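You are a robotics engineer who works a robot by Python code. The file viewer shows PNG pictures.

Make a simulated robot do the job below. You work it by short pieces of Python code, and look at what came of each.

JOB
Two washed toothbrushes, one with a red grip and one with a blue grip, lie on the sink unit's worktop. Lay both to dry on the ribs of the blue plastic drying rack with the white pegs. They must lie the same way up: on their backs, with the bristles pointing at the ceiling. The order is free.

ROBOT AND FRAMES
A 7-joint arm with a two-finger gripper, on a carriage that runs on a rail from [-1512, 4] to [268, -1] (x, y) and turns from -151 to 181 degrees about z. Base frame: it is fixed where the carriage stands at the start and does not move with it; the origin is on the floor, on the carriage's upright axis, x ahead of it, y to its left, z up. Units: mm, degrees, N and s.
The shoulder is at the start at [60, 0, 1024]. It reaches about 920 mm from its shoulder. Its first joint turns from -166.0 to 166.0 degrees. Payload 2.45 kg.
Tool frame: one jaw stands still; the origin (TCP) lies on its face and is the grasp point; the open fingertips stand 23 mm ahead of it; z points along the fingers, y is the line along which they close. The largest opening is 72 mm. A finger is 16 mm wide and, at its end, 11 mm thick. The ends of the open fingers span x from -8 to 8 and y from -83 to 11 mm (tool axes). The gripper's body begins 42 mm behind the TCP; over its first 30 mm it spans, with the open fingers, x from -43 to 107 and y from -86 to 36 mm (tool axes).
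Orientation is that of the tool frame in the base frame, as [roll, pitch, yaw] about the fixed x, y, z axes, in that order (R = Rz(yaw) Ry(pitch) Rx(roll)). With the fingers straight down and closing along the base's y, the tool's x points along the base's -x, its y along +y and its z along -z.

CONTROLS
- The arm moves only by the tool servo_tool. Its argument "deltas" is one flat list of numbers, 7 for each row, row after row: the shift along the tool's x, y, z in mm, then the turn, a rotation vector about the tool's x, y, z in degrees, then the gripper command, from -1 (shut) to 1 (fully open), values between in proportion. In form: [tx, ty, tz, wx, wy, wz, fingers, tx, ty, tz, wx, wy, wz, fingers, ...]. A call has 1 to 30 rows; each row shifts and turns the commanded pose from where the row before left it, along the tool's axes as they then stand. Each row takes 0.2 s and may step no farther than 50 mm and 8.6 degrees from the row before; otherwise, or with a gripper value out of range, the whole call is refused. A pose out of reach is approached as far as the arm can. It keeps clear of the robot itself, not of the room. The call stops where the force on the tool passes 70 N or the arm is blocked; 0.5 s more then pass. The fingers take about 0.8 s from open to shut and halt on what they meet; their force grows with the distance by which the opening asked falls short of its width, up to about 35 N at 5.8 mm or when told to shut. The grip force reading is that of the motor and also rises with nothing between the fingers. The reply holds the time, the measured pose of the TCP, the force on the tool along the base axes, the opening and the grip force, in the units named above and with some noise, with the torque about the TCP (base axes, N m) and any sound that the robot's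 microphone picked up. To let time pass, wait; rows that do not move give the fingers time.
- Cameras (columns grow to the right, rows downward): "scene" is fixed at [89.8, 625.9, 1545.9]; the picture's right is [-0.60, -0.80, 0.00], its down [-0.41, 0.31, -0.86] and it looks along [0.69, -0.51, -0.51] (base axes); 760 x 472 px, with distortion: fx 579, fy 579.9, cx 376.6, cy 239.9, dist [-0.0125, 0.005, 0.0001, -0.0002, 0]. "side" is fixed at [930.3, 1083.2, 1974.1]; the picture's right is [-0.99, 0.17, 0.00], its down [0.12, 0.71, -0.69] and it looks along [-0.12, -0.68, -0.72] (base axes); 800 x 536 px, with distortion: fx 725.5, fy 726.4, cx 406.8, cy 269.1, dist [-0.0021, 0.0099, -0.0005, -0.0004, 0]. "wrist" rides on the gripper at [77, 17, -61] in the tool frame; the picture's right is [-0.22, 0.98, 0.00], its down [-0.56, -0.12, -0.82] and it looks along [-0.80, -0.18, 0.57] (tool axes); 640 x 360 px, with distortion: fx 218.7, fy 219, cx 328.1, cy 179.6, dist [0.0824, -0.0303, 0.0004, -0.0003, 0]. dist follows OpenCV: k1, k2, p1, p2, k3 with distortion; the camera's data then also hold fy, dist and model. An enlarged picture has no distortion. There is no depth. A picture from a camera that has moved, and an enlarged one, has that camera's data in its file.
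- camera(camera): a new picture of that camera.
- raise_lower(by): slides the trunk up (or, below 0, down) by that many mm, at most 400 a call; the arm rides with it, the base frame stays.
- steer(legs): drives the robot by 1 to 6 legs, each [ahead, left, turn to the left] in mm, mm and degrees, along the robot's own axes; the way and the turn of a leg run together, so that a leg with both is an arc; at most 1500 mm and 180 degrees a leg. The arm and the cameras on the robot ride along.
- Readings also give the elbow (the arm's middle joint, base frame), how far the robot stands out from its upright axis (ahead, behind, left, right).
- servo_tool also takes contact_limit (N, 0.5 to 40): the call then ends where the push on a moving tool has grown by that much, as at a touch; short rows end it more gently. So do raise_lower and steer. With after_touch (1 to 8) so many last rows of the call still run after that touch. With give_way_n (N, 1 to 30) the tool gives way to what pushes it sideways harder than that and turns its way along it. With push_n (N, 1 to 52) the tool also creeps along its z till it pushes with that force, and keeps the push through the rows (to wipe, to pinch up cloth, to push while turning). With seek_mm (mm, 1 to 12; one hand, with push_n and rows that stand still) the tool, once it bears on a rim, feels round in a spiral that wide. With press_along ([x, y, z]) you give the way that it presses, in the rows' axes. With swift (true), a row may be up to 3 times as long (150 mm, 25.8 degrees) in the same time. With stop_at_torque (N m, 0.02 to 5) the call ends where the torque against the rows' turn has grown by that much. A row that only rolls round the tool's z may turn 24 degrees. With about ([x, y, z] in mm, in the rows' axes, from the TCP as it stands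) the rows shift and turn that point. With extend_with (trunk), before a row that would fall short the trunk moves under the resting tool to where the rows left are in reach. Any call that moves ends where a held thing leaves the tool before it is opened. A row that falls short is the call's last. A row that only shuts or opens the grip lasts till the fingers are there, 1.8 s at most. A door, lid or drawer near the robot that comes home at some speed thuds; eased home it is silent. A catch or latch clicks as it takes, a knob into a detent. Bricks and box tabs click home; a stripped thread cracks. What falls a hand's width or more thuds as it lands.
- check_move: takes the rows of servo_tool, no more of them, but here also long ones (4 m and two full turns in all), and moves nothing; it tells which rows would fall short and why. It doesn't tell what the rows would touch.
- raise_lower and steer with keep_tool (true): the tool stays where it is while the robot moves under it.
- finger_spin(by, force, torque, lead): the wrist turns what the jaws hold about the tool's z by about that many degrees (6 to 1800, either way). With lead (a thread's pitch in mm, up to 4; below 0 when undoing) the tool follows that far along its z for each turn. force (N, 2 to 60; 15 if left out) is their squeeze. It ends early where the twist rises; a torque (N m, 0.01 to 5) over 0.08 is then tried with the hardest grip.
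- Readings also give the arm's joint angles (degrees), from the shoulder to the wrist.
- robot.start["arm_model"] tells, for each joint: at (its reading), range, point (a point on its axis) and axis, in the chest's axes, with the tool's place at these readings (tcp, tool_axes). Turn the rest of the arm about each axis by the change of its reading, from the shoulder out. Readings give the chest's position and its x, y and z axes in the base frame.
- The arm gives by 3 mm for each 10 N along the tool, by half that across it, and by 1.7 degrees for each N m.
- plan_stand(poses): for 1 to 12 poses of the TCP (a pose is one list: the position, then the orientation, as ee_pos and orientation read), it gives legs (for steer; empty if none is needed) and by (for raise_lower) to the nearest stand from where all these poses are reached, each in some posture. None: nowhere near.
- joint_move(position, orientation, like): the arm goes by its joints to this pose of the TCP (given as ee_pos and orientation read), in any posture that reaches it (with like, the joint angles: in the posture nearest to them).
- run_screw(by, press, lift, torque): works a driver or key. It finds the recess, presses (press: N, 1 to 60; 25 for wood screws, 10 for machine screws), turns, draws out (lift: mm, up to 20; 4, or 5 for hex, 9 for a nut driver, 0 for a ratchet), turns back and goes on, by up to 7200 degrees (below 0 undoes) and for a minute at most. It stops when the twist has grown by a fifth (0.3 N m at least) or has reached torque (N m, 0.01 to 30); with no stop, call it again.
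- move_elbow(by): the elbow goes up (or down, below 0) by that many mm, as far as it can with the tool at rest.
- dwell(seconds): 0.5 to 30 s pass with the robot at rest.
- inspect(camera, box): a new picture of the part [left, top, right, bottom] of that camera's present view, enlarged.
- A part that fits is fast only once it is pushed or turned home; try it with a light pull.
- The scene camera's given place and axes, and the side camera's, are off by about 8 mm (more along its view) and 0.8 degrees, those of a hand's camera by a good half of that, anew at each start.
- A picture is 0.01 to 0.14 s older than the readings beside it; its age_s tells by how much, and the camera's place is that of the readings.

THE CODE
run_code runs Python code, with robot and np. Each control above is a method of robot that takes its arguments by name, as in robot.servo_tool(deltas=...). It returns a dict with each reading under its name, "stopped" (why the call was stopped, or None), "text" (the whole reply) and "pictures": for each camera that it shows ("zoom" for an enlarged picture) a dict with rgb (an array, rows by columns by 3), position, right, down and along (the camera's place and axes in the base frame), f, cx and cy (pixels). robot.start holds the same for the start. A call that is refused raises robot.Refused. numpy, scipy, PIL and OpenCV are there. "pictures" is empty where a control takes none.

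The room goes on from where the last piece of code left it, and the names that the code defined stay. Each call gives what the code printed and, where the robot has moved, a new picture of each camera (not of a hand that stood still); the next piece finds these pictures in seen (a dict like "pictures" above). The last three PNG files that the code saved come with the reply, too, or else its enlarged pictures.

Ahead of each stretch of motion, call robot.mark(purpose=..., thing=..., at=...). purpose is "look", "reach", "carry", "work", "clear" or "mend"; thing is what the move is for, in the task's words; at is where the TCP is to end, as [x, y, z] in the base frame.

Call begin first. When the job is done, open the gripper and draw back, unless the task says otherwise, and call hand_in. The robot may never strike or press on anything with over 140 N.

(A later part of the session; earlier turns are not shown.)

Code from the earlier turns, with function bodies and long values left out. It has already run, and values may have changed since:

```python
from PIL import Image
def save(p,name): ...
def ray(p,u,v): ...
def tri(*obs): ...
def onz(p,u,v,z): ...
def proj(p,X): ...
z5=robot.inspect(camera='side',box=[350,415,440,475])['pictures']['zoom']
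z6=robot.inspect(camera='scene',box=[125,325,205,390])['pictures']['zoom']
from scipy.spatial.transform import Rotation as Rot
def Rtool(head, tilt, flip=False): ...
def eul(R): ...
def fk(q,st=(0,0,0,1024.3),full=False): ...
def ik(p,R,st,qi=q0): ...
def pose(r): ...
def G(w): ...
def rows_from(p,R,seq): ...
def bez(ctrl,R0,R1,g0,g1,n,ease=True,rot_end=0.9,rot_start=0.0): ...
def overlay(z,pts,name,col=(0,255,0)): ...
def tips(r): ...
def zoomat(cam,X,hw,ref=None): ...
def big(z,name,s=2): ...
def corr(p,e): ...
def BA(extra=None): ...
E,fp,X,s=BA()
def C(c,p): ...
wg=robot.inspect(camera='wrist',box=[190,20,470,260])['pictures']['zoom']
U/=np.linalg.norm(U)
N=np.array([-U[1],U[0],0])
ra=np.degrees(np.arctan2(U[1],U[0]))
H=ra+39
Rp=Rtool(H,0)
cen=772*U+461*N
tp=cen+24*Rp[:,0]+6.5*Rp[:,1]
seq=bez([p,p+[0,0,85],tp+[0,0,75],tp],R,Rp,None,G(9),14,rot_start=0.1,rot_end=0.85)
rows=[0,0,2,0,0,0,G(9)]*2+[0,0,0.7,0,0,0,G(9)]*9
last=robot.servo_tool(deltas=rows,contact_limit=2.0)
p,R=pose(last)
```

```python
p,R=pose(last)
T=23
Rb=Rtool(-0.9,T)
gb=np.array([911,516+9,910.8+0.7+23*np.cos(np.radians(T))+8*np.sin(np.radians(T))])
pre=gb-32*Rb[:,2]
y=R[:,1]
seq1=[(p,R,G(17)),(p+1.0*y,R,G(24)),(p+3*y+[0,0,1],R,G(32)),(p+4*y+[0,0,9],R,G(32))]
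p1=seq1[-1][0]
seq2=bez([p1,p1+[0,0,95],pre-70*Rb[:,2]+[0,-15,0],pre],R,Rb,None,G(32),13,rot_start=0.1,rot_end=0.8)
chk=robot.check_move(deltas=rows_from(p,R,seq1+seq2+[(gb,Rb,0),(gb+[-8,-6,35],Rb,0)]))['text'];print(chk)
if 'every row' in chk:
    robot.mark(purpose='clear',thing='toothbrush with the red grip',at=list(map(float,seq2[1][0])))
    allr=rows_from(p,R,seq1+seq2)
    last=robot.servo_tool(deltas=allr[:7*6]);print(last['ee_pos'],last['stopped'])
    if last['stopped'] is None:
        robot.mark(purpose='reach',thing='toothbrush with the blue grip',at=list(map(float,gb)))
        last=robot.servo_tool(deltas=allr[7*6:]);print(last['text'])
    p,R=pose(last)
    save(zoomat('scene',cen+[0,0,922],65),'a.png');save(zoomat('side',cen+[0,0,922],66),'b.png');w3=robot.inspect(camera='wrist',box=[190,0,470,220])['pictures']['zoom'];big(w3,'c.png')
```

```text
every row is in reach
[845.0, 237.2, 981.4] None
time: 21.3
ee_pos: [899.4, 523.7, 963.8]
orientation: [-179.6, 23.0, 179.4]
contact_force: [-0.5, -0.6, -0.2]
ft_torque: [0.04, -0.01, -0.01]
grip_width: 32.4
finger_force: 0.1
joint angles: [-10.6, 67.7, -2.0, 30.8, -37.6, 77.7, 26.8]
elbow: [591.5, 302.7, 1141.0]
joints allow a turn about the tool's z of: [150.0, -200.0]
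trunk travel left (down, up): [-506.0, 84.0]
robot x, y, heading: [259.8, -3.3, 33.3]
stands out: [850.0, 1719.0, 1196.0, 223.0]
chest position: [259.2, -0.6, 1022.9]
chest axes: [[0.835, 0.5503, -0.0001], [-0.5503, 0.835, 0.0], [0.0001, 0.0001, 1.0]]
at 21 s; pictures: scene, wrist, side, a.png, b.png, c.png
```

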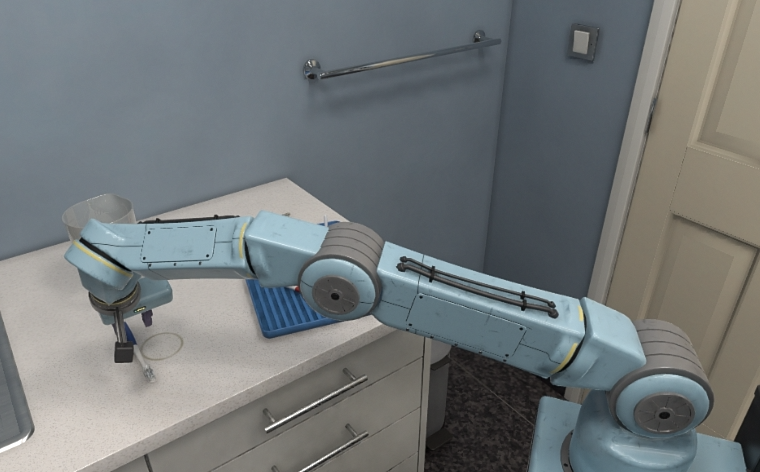

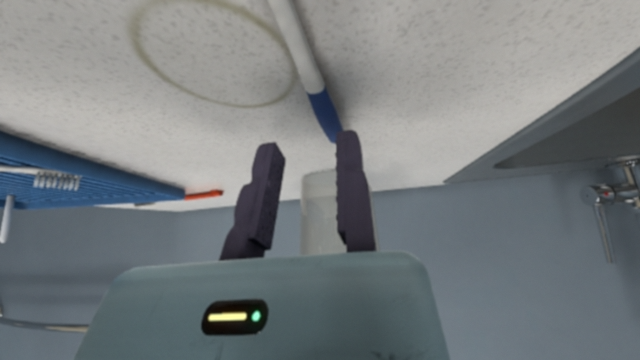

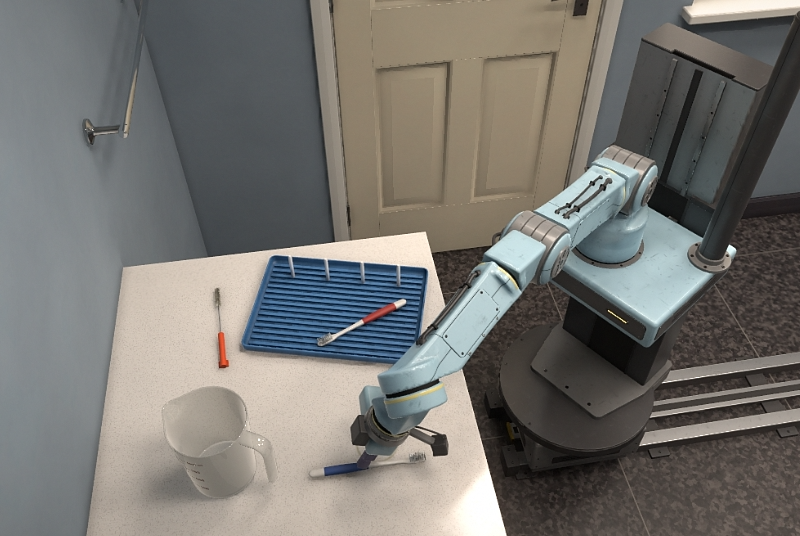

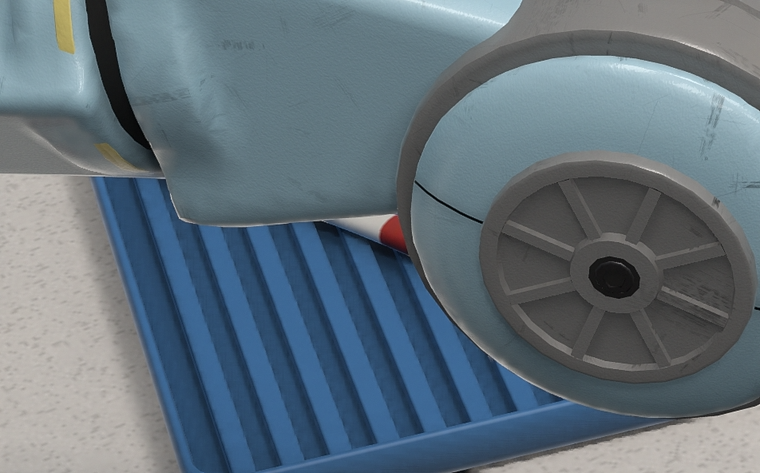

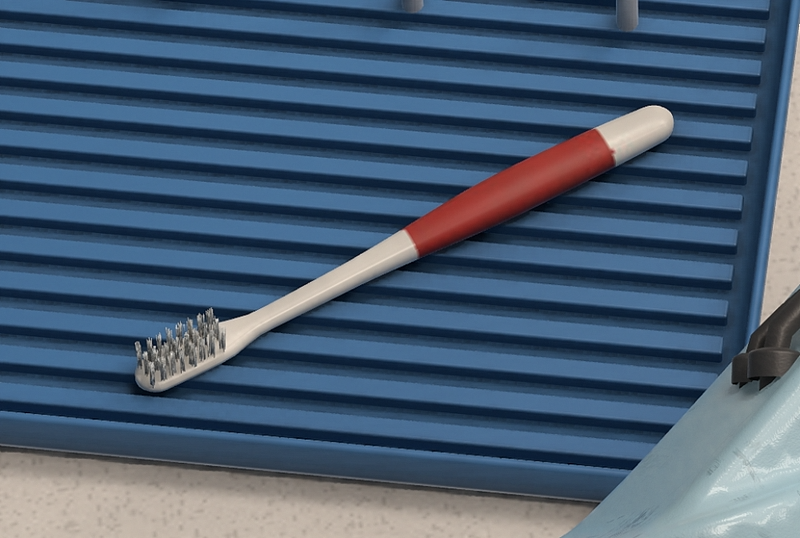

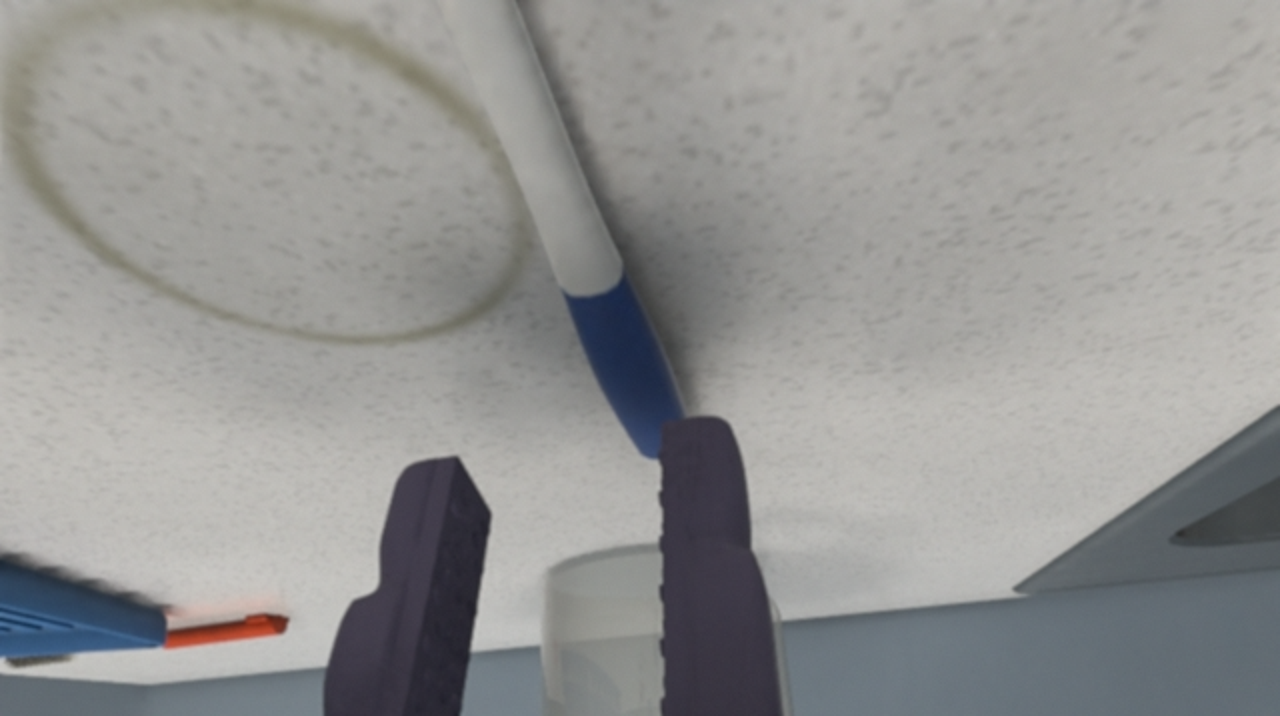

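```python
p,R=pose(last)
im=w3['rgb'].astype(float);m=((im[...,2]-im[...,0])>22)&((im[...,1]-im[...,0])>4)
for v in range(152,208,8):
    us=np.where(m[v,250:370])[0]+250
    a=onz(C('wrist',w3),us[0]-.5,v,916);b=onz(C('wrist',w3),us[-1]+.5,v,916);print(v,a,b,(a+b)/2)
print(onz(C('wrist',w3),222,2,914.5),onz(C('wrist',w3),258,2,914.5))
save(zoomat('side',p+[-20,0,-15],80),'a.png')
```

```text
152 [900.22 510.66 916.  ] [903.99 521.75 916.  ] [902.11 516.2  916.  ]
160 [905.07 510.2  916.  ] [909.04 521.72 916.  ] [907.06 515.96 916.  ]
168 [910.31 509.7  916.  ] [914.75 522.38 916.  ] [912.53 516.04 916.  ]
176 [915.99 509.17 916.  ] [920.7  522.37 916.  ] [918.34 515.77 916.  ]
184 [922.3  508.95 916.  ] [927.17 522.37 916.  ] [924.73 515.66 916.  ]
192 [929.19 508.71 916.  ] [934.25 522.36 916.  ] [931.72 515.54 916.  ]
200 [936.76 508.45 916.  ] [941.86 521.94 916.  ] [939.31 515.19 916.  ]
[849.61 514.02 914.5 ] [851.56 520.86 914.5 ]
at 21 s; pictures: a.png
```

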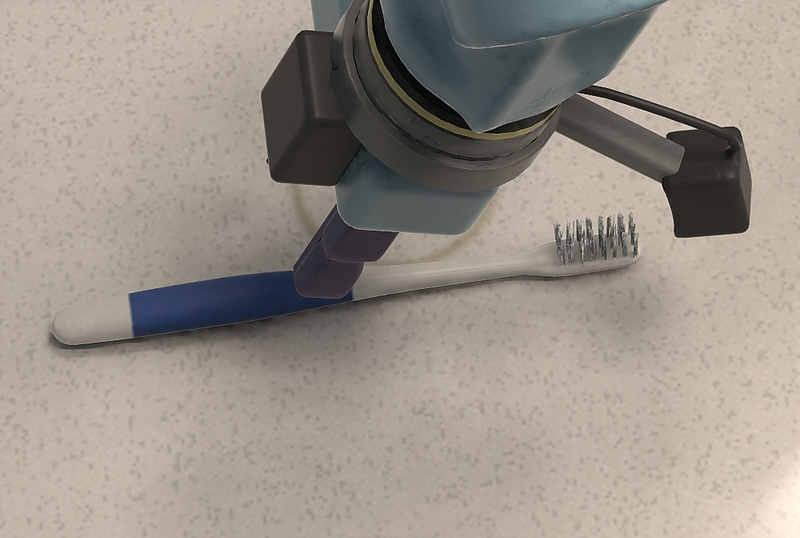

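```python
p,R=pose(last)
Rb=Rtool(-1.2,T)
gb=np.array([912,524.3,935.4])
robot.mark(purpose='reach',thing='toothbrush with the blue grip',at=list(map(float,gb)))
e=gb-4*Rb[:,2]
last=robot.servo_tool(deltas=rows_from(p,R,bez([p,e-12*Rb[:,2],e],R,Rb,None,G(32),4,rot_end=0.6)));print(last['ee_pos'],last['orientation'],last['contact_force'],last['stopped'])
p,R=pose(last)
rows=rows_from(p,R,bez([p,gb],R,R,None,G(32),4,ease=False))+list(R.T@np.array([0,0,1.2]))+[0,0,0,G(32)]
last=robot.servo_tool(deltas=[float(x) for x in rows[:28]],contact_limit=2.5);print(last['text'])
p,R=pose(last)
save(zoomat('scene',p+[-20,0,-15],70),'a.png');save(zoomat('side',p+[-20,0,-15],75),'b.png');big(robot.inspect(camera='wrist',box=[210,60,430,200])['pictures']['zoom'],'c.png')
```

```text
[909.8, 525.9, 939.0] [179.5, 22.9, 178.6] [1.7, 0.1, -0.4] None
time: 23.6
ee_pos: [912.2, 525.2, 936.0]
orientation: [179.5, 22.9, 178.6]
contact_force: [0.1, 0.1, -0.8]
ft_torque: [0.05, 0.01, -0.01]
grip_width: 32.4
finger_force: 0.1
joint angles: [-9.8, 72.8, -1.9, 24.4, -37.1, 78.6, 25.9]
elbow: [602.2, 305.1, 1106.5]
joints allow a turn about the tool's z of: [150.0, -200.0]
trunk travel left (down, up): [-506.0, 84.0]
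robot x, y, heading: [259.8, -3.3, 33.3]
stands out: [861.0, 1719.0, 1196.0, 223.0]
chest position: [259.1, -0.7, 1022.9]
chest axes: [[0.835, 0.5503, 0.0], [-0.5503, 0.835, 0.0], [0.0, 0.0, 1.0]]
at 24 s; pictures: scene, wrist, side, a.png, b.png, c.png
```

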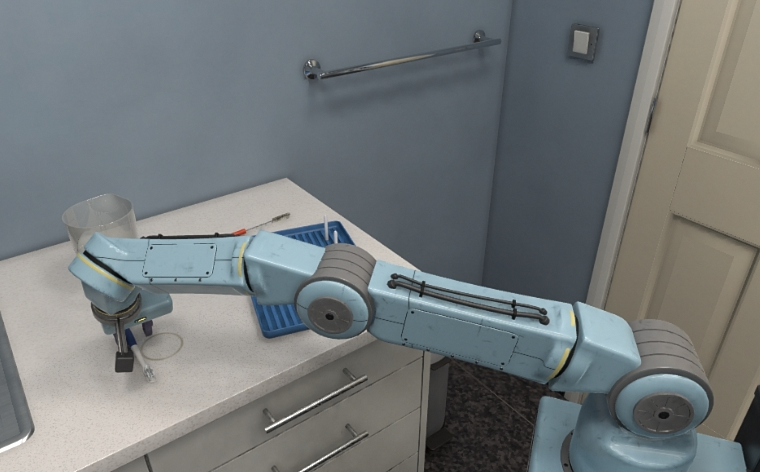

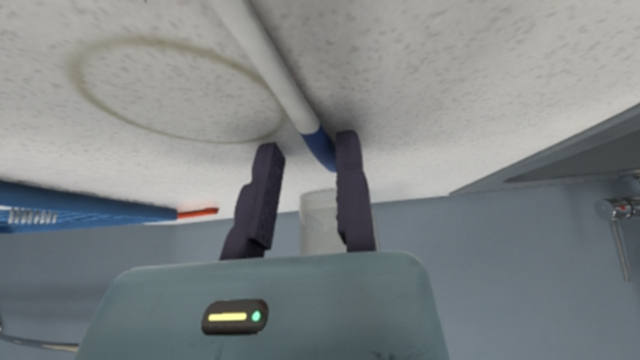

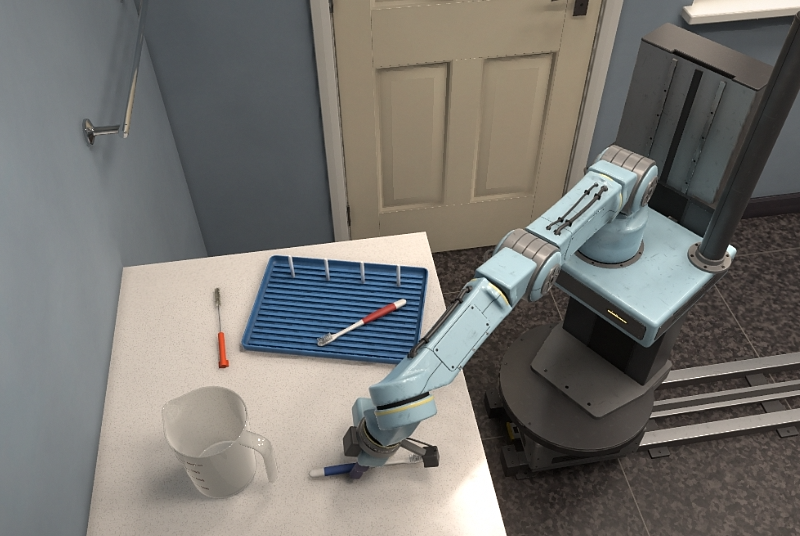

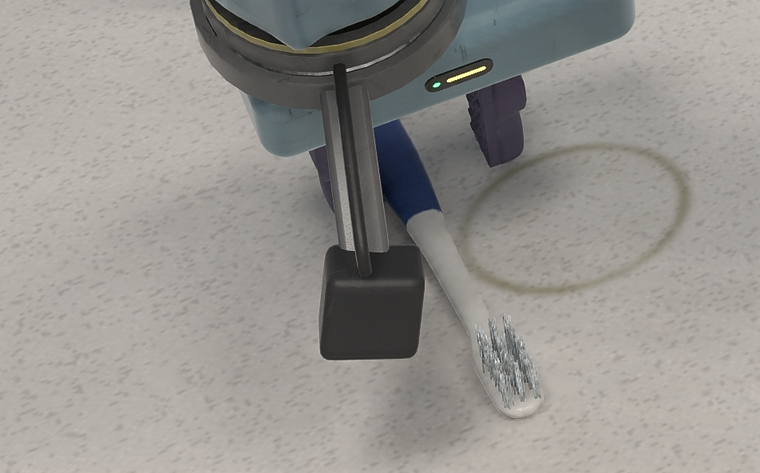

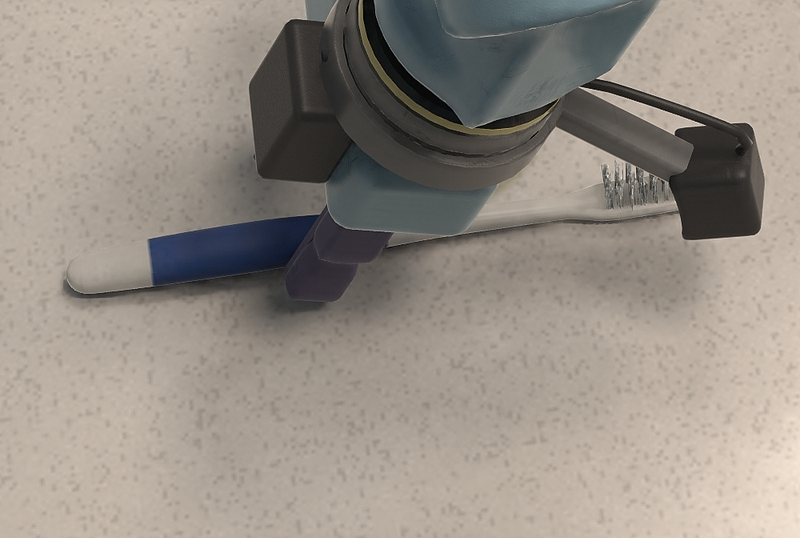

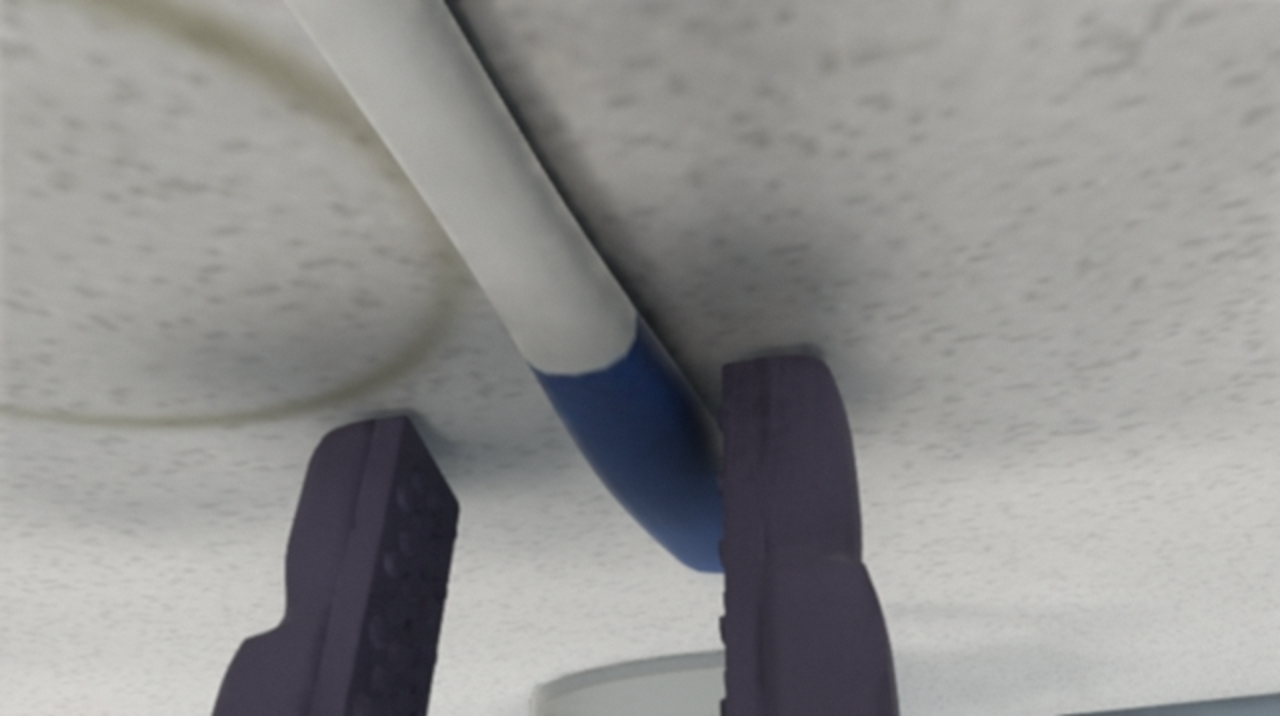

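```python
robot.mark(purpose='reach',thing='toothbrush with the blue grip',at=[912,522.7,936])
rows=[0,-1.5,0.1,0,0,0,G(27), 0,-1.0,0,0,0,0,G(20), 0,0,0,0,0,0,G(15), 0,0,0,0,0,0,G(8), 0,0,0,0,0,0,G(8)]
last=robot.servo_tool(deltas=rows);print(last['text'])
p,R=pose(last);bg=last
save(zoomat('scene',p+[-20,0,-15],70),'a.png');save(zoomat('side',p+[-20,0,-15],75),'b.png');big(robot.inspect(camera='wrist',box=[210,60,430,200])['pictures']['zoom'],'c.png')
```

```text
time: 25.4
ee_pos: [913.1, 521.0, 938.1]
orientation: [179.5, 22.9, 178.5]
contact_force: [-0.3, 0.0, 0.1]
mean force: [0.07, 0.01, 0.18]
ft_torque: [0.02, 0.0, 0.0]
grip_width: 12.4
finger_force: 29.4
joint angles: [-9.5, 71.3, -1.7, 27.5, -36.7, 76.5, 27.0]
elbow: [599.7, 302.1, 1116.3]
joints allow a turn about the tool's z of: [150.0, -200.0]
trunk travel left (down, up): [-506.0, 84.0]
robot x, y, heading: [259.8, -3.3, 33.3]
stands out: [859.0, 1719.0, 1196.0, 223.0]
chest position: [259.1, -0.7, 1022.9]
chest axes: [[0.835, 0.5503, 0.0], [-0.5503, 0.835, 0.0], [0.0, 0.0, 1.0]]
at 25 s; pictures: scene, wrist, side, a.png, b.png, c.png
```

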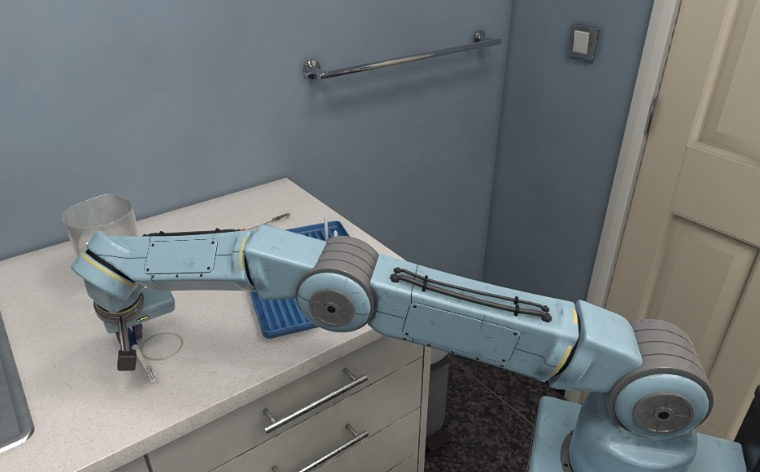

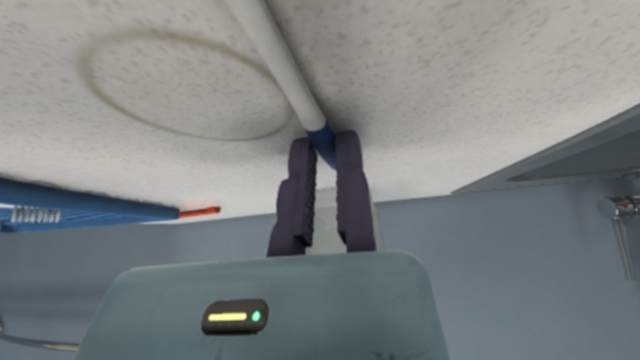

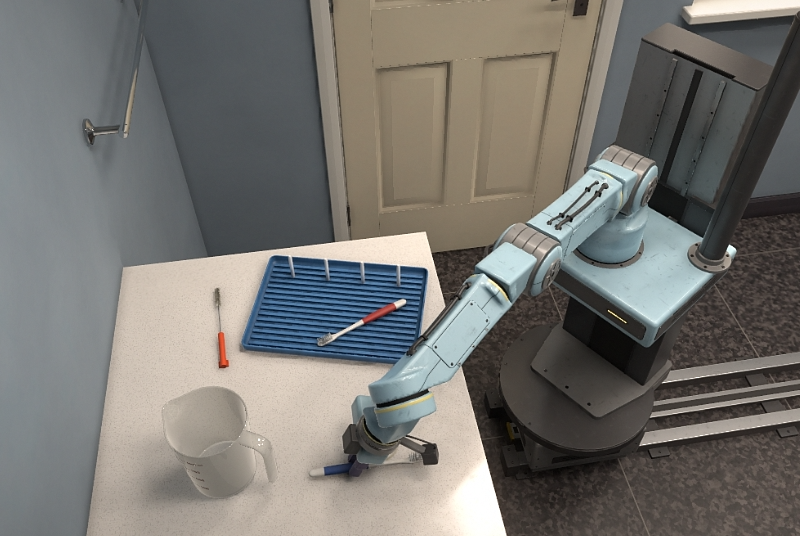

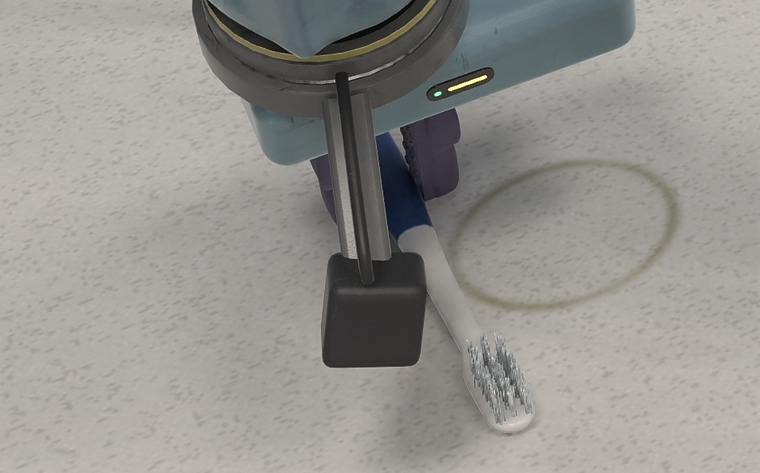

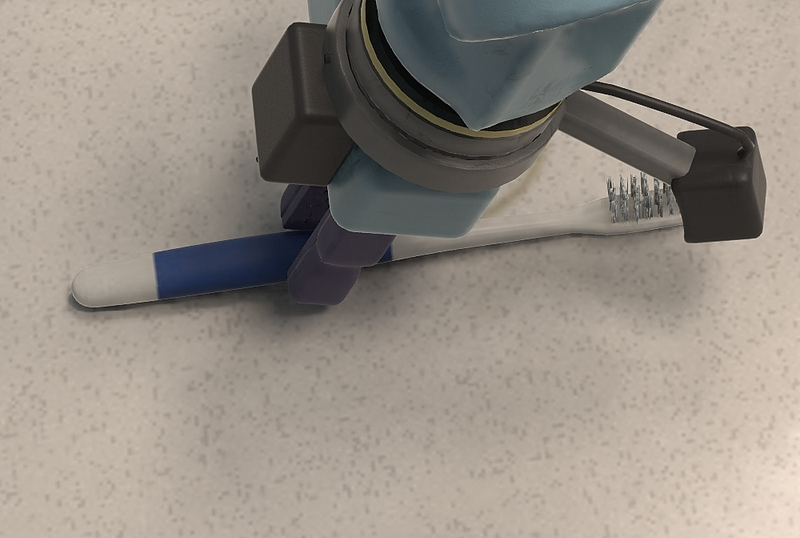

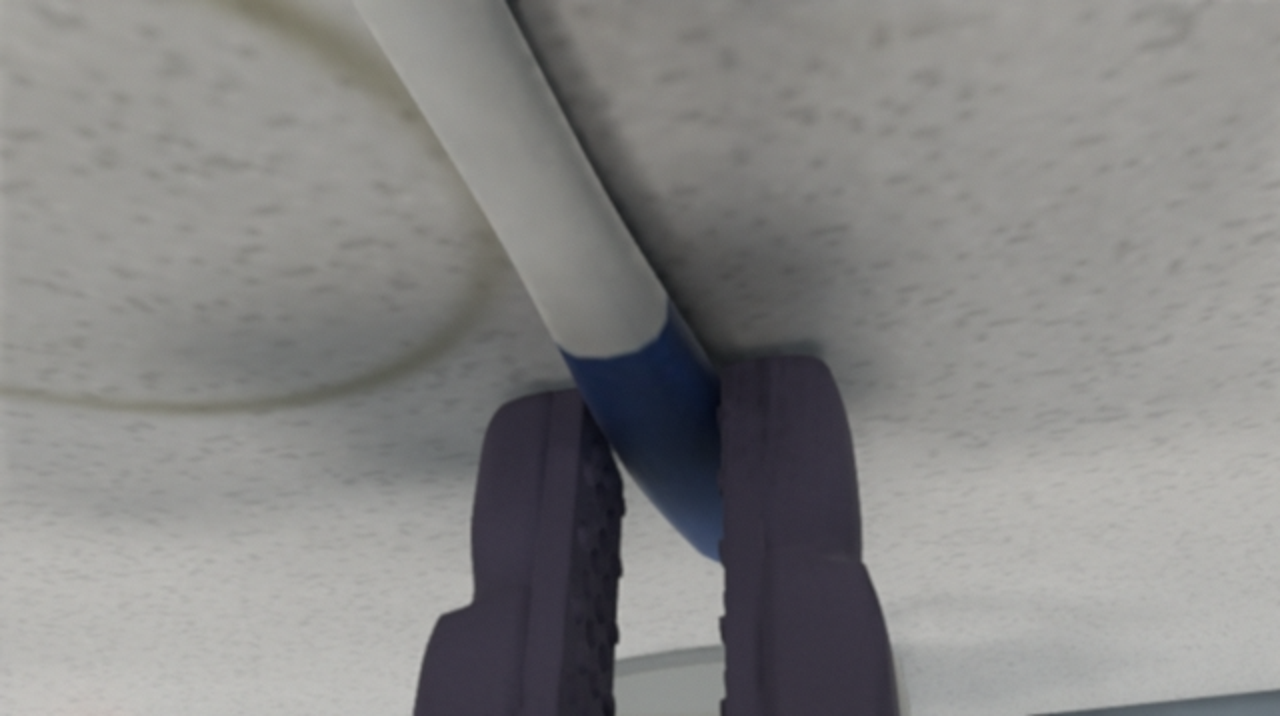

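```python
p,R=pose(last)
hb=np.degrees(np.arctan2(-R[1,0],-R[0,0]))
Rq=Rot.from_euler('z',H-hb,degrees=True).as_matrix()@R
cb=866*U+461*N
d=np.array([np.cos(np.radians(H)),np.sin(np.radians(H)),0])
tq=cb+14*d+6*Rq[:,1];tq[2]=951
print(hb,tq)
robot.mark(purpose='carry',thing='toothbrush with the blue grip',at=[tq[0],tq[1],946])
seq=bez([p,p+[0,0,14],p+[-6,-8,26]],R,R,None,G(8),3)
last=robot.servo_tool(deltas=rows_from(p,R,seq));print(last['text'])
p,R=pose(last)
save(zoomat('scene',p+[-20,0,-15],70),'a.png');save(zoomat('side',p+[-20,0,-15],75),'b.png');big(robot.inspect(camera='wrist',box=[210,60,430,200])['pictures']['zoom'],'c.png')
```

```text
-1.5000000000000153 [970.75 212.24 951.  ]
time: 26.6
ee_pos: [906.3, 513.2, 961.7]
orientation: [179.6, 23.0, 178.5]
contact_force: [0.4, 0.8, -0.1]
ft_torque: [-0.01, -0.02, -0.03]
grip_width: 13.6
finger_force: 0.0
joint angles: [-9.6, 66.5, -1.7, 33.7, -36.3, 74.7, 27.9]
elbow: [594.2, 297.3, 1148.1]
joints allow a turn about the tool's z of: [150.0, -200.0]
trunk travel left (down, up): [-506.0, 84.0]
robot x, y, heading: [259.8, -3.3, 33.3]
stands out: [849.0, 1719.0, 1196.0, 223.0]
chest position: [259.1, -0.8, 1022.9]
chest axes: [[0.835, 0.5503, 0.0001], [-0.5503, 0.835, 0.0], [0.0, 0.0, 1.0]]
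at 27 s; pictures: scene, wrist, side, a.png, b.png, c.png
```

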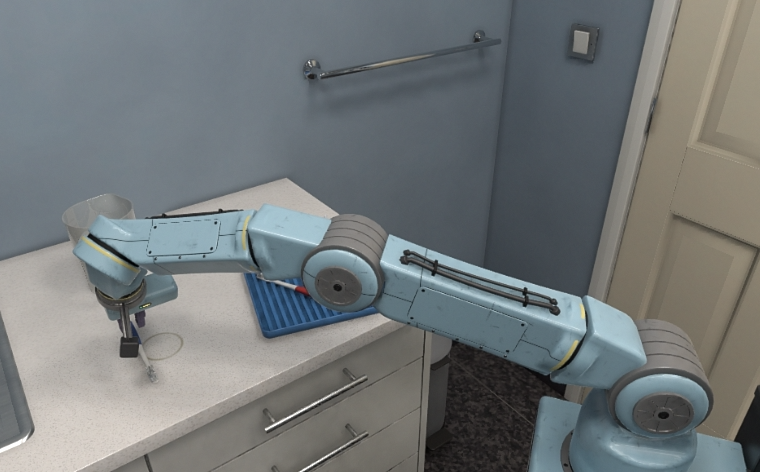

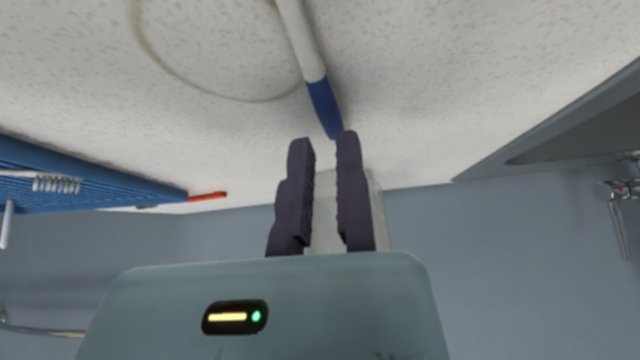

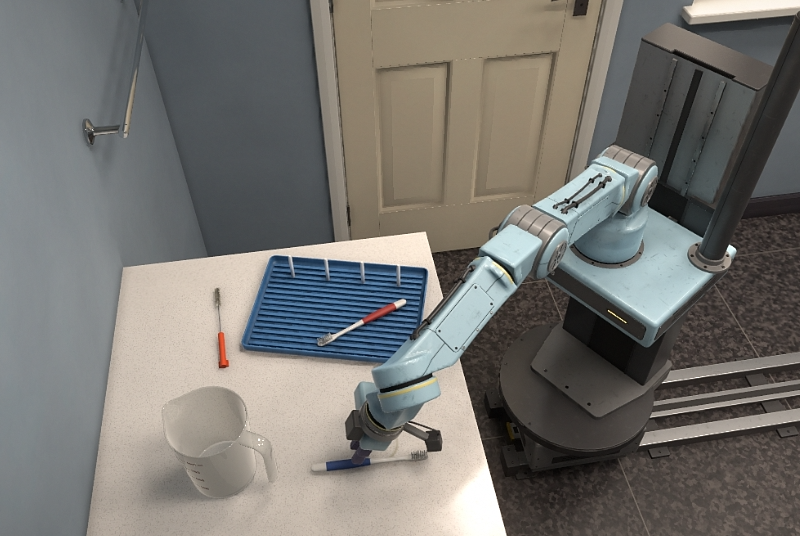

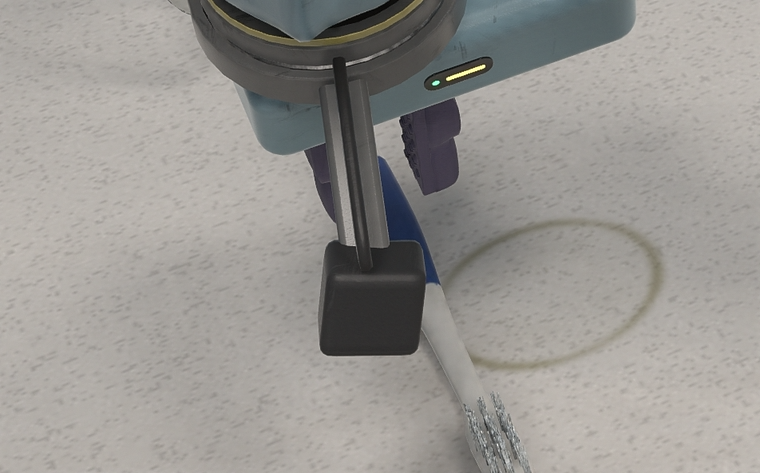

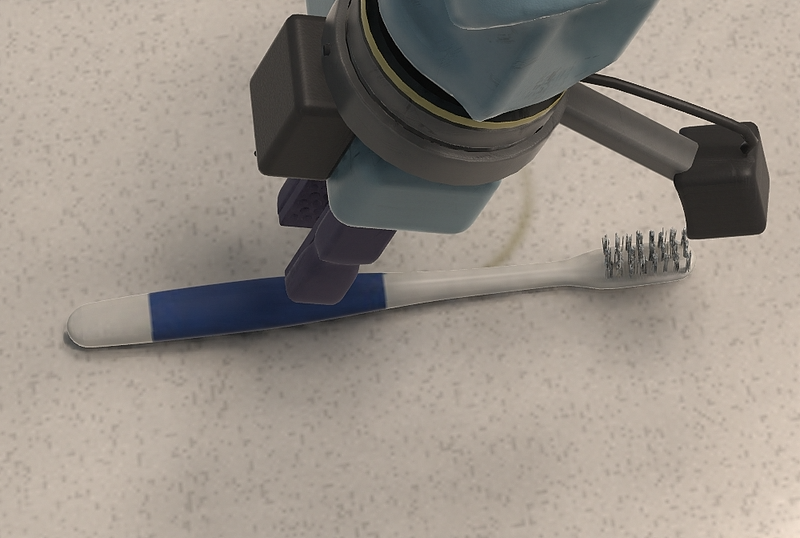

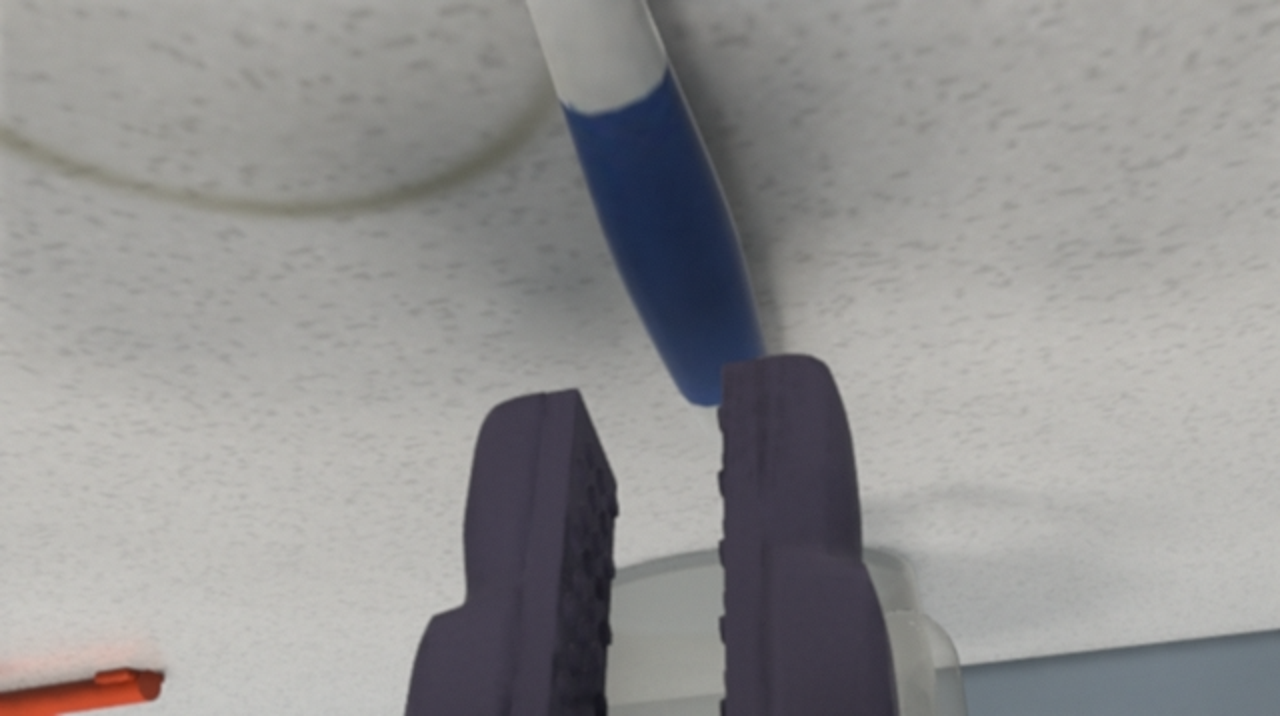

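```python
rr=robot.inspect(camera='wrist',box=[190,0,470,220]);print(rr['text']);w4=rr['pictures']['zoom']
im=w4['rgb'].astype(float);m=((im[...,2]-im[...,0])>22)&((im[...,1]-im[...,0])>4)
for v in range(136,208,8):
    us=np.where(m[v,250:370])[0]+250
    if len(us):
        a=onz(C('wrist',w4),us[0]-.5,v,916);b=onz(C('wrist',w4),us[-1]+.5,v,916);print(v,a,b,(a+b)/2)
s4=robot.inspect(camera='side',box=[295,385,485,500])['pictures']['zoom'];s5=robot.inspect(camera='scene',box=[95,300,255,410])['pictures']['zoom']
save(s4,'a.png');save(s5,'b.png');big(w4,'c.png')
```

```text
1.68 times; it has an f, cx and cy of its own
136 [899.2  503.01 916.  ] [903.28 514.35 916.  ] [901.24 508.68 916.  ]
144 [903.34 502.62 916.  ] [907.63 514.38 916.  ] [905.49 508.5  916.  ]
152 [907.79 502.21 916.  ] [912.31 514.4  916.  ] [910.05 508.31 916.  ]
160 [912.47 501.45 916.  ] [917.35 514.43 916.  ] [914.91 507.94 916.  ]
168 [917.64 500.96 916.  ] [922.81 514.47 916.  ] [920.23 507.71 916.  ]
176 [923.24 500.43 916.  ] [928.74 514.5  916.  ] [925.99 507.47 916.  ]
184 [929.48 500.21 916.  ] [934.89 513.79 916.  ] [932.18 507.   916.  ]
192 [936.3  499.98 916.  ] [941.92 513.8  916.  ] [939.11 506.89 916.  ]
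200 [943.61 499.32 916.  ] [949.47 513.4  916.  ] [946.54 506.36 916.  ]
at 27 s; pictures: a.png, b.png, c.png
```

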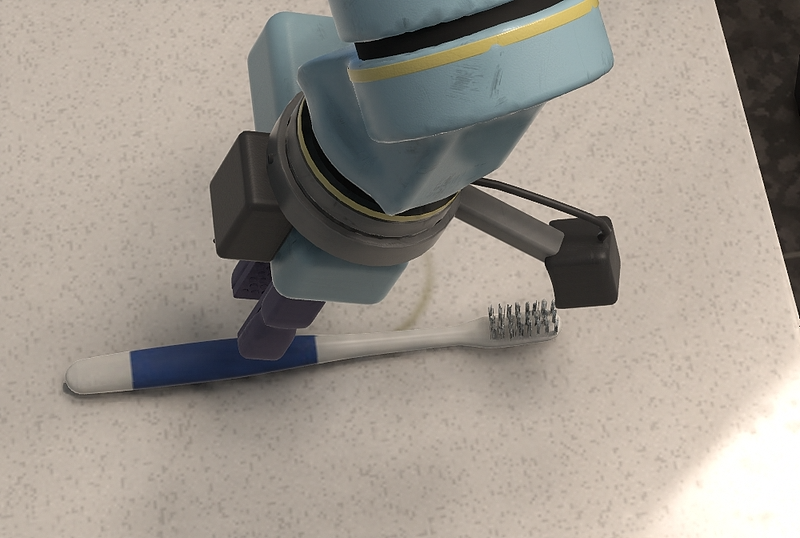

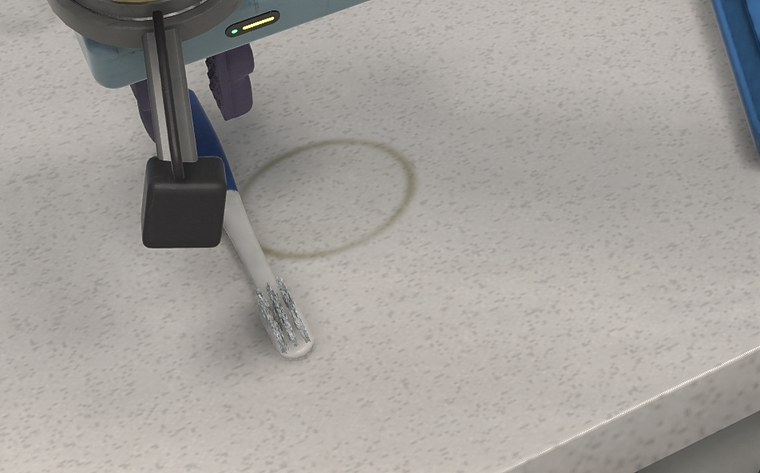

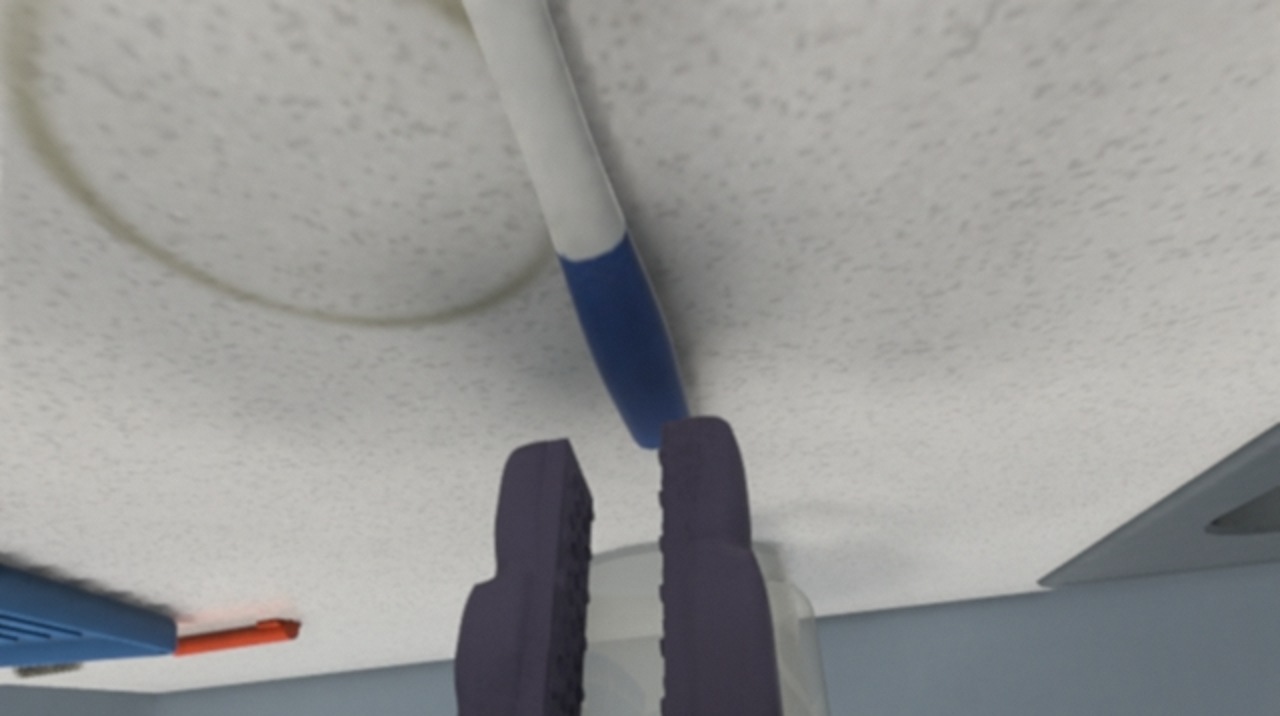

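```python
h1=robot.inspect(camera='side',box=[350,415,440,475])['pictures']['zoom']
h2=robot.inspect(camera='scene',box=[125,325,205,390])['pictures']['zoom']
def crop(z,box,s=3):
    im=Image.fromarray(z['rgb'].astype(np.uint8)).crop(box);return np.array(im.resize((im.width*s,im.height*s),Image.BICUBIC))
Image.fromarray(np.hstack([crop(z6,(190,250,390,450)),crop(h2,(190,250,390,450))])).save('a.png')
Image.fromarray(np.vstack([crop(z5,(460,300,720,450)),crop(h1,(460,300,720,450))])).save('b.png')
print(robot.camera(camera='wrist').keys())
cs=C('scene',h2);b=np.array([812,513,914.])
for roll in (-10,0,10,20,30):
    a=np.radians(roll);dd=proj(cs,b+11*np.array([0,np.sin(a),np.cos(a)]))-proj(cs,b);d2_=proj(C('side',h1),b+11*np.array([0,np.sin(a),np.cos(a)]))-proj(C('side',h1),b);print(roll,dd*3,np.degrees(np.arctan2(-dd[0],-dd[1])),d2_*3)
```

```text
dict_keys(['stopped', 'text', 'taken', 'pictures'])
-10 [  -4.37 -126.01] 1.9851626157777924 [  -3.38 -117.12]
0 [ -32.3 -116.1] 15.548027771297653 [  2.4  -90.31]
10 [ -59.31 -102.62] 30.026998845485366 [  8.13 -60.69]
20 [-84.55 -85.97] 44.52449558507891 [ 13.62 -29.15]
30 [-107.23  -66.66] 58.134390214313434 [18.7   3.32]
at 27 s; pictures: a.png, b.png
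```

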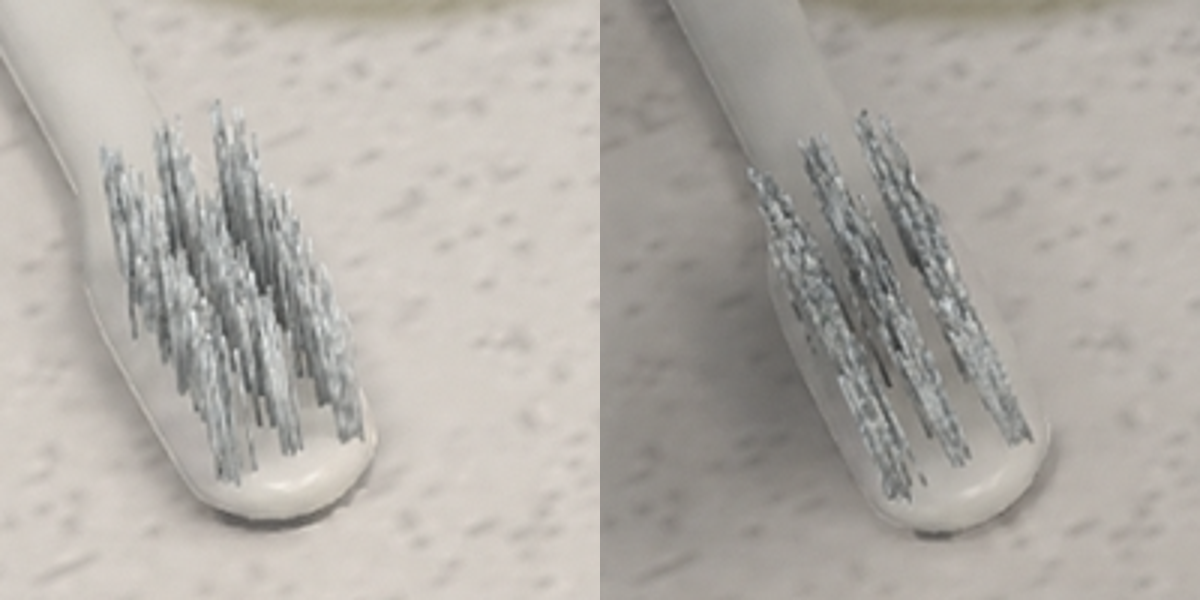

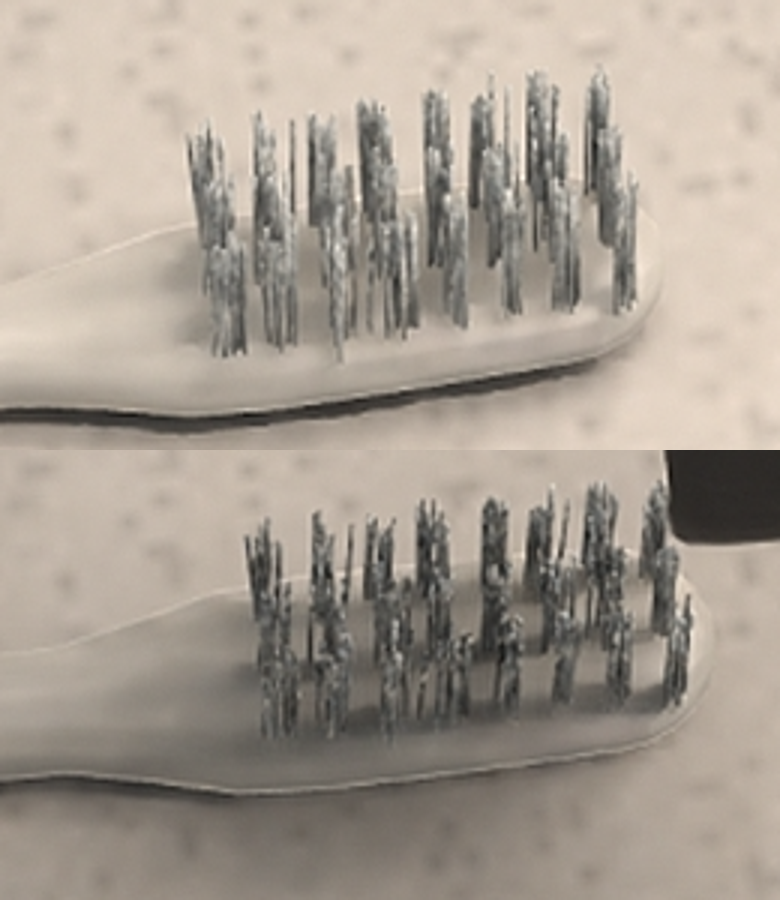

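```python
p,R=pose(last)
T=21
Rb=Rtool(-2.6,T)
gb=np.array([909,516.3,935.2])
robot.mark(purpose='mend',thing='toothbrush with the blue grip',at=list(map(float,gb)))
e=gb+[0,0,4]
a=np.array([907,515.5,959.]);b_=np.array([908,516.5,954.])
seq=bez([p,a,b_],R,Rb,None,G(30),2,ease=False,rot_end=1)+bez([b_,e],Rb,Rb,None,G(30),3,ease=False)
last=robot.servo_tool(deltas=rows_from(p,R,seq),contact_limit=4);print(last['ee_pos'],last['orientation'],last['contact_force'],last['grip_width'],last['stopped'])
if last['stopped'] is None:
    p,R=pose(last)
    rows=rows_from(p,R,bez([p,[p[0],p[1],932]],R,R,None,G(30),7,ease=False))
    last=robot.servo_tool(deltas=rows,contact_limit=2.5);print(last['text'])
p,R=pose(last)
save(zoomat('scene',p+[-20,0,-15],70),'a.png');save(zoomat('side',p+[-20,0,-15],75),'b.png');big(robot.inspect(camera='wrist',box=[210,60,430,200])['pictures']['zoom'],'c.png')
```

```text
[908.0, 516.1, 941.5] [-179.9, 20.9, 177.6] [0.2, 0.2, -0.7] 29.9 None
time: 29.7
ee_pos: [908.4, 516.4, 935.0]
orientation: [-179.9, 20.9, 177.3]
contact_force: [0.3, -0.6, 0.1]
ft_torque: [0.02, 0.01, -0.02]
grip_width: 29.9
finger_force: 0.0
joint angles: [-9.4, 72.0, -2.2, 26.1, -36.4, 79.9, 25.9]
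elbow: [600.9, 302.6, 1111.6]
joints allow a turn about the tool's z of: [150.0, -200.0]
trunk travel left (down, up): [-506.0, 84.0]
robot x, y, heading: [259.8, -3.3, 33.3]
stands out: [856.0, 1719.0, 1196.0, 223.0]
chest position: [259.1, -0.7, 1022.8]
chest axes: [[0.835, 0.5503, 0.0], [-0.5503, 0.835, 0.0], [0.0, 0.0, 1.0]]
stopped in row 6: the force on the tool changed by as much as was asked; the commanded pose now lies on the row's line, as far along as the tool got
at 30 s; pictures: scene, wrist, side, a.png, b.png, c.png
```

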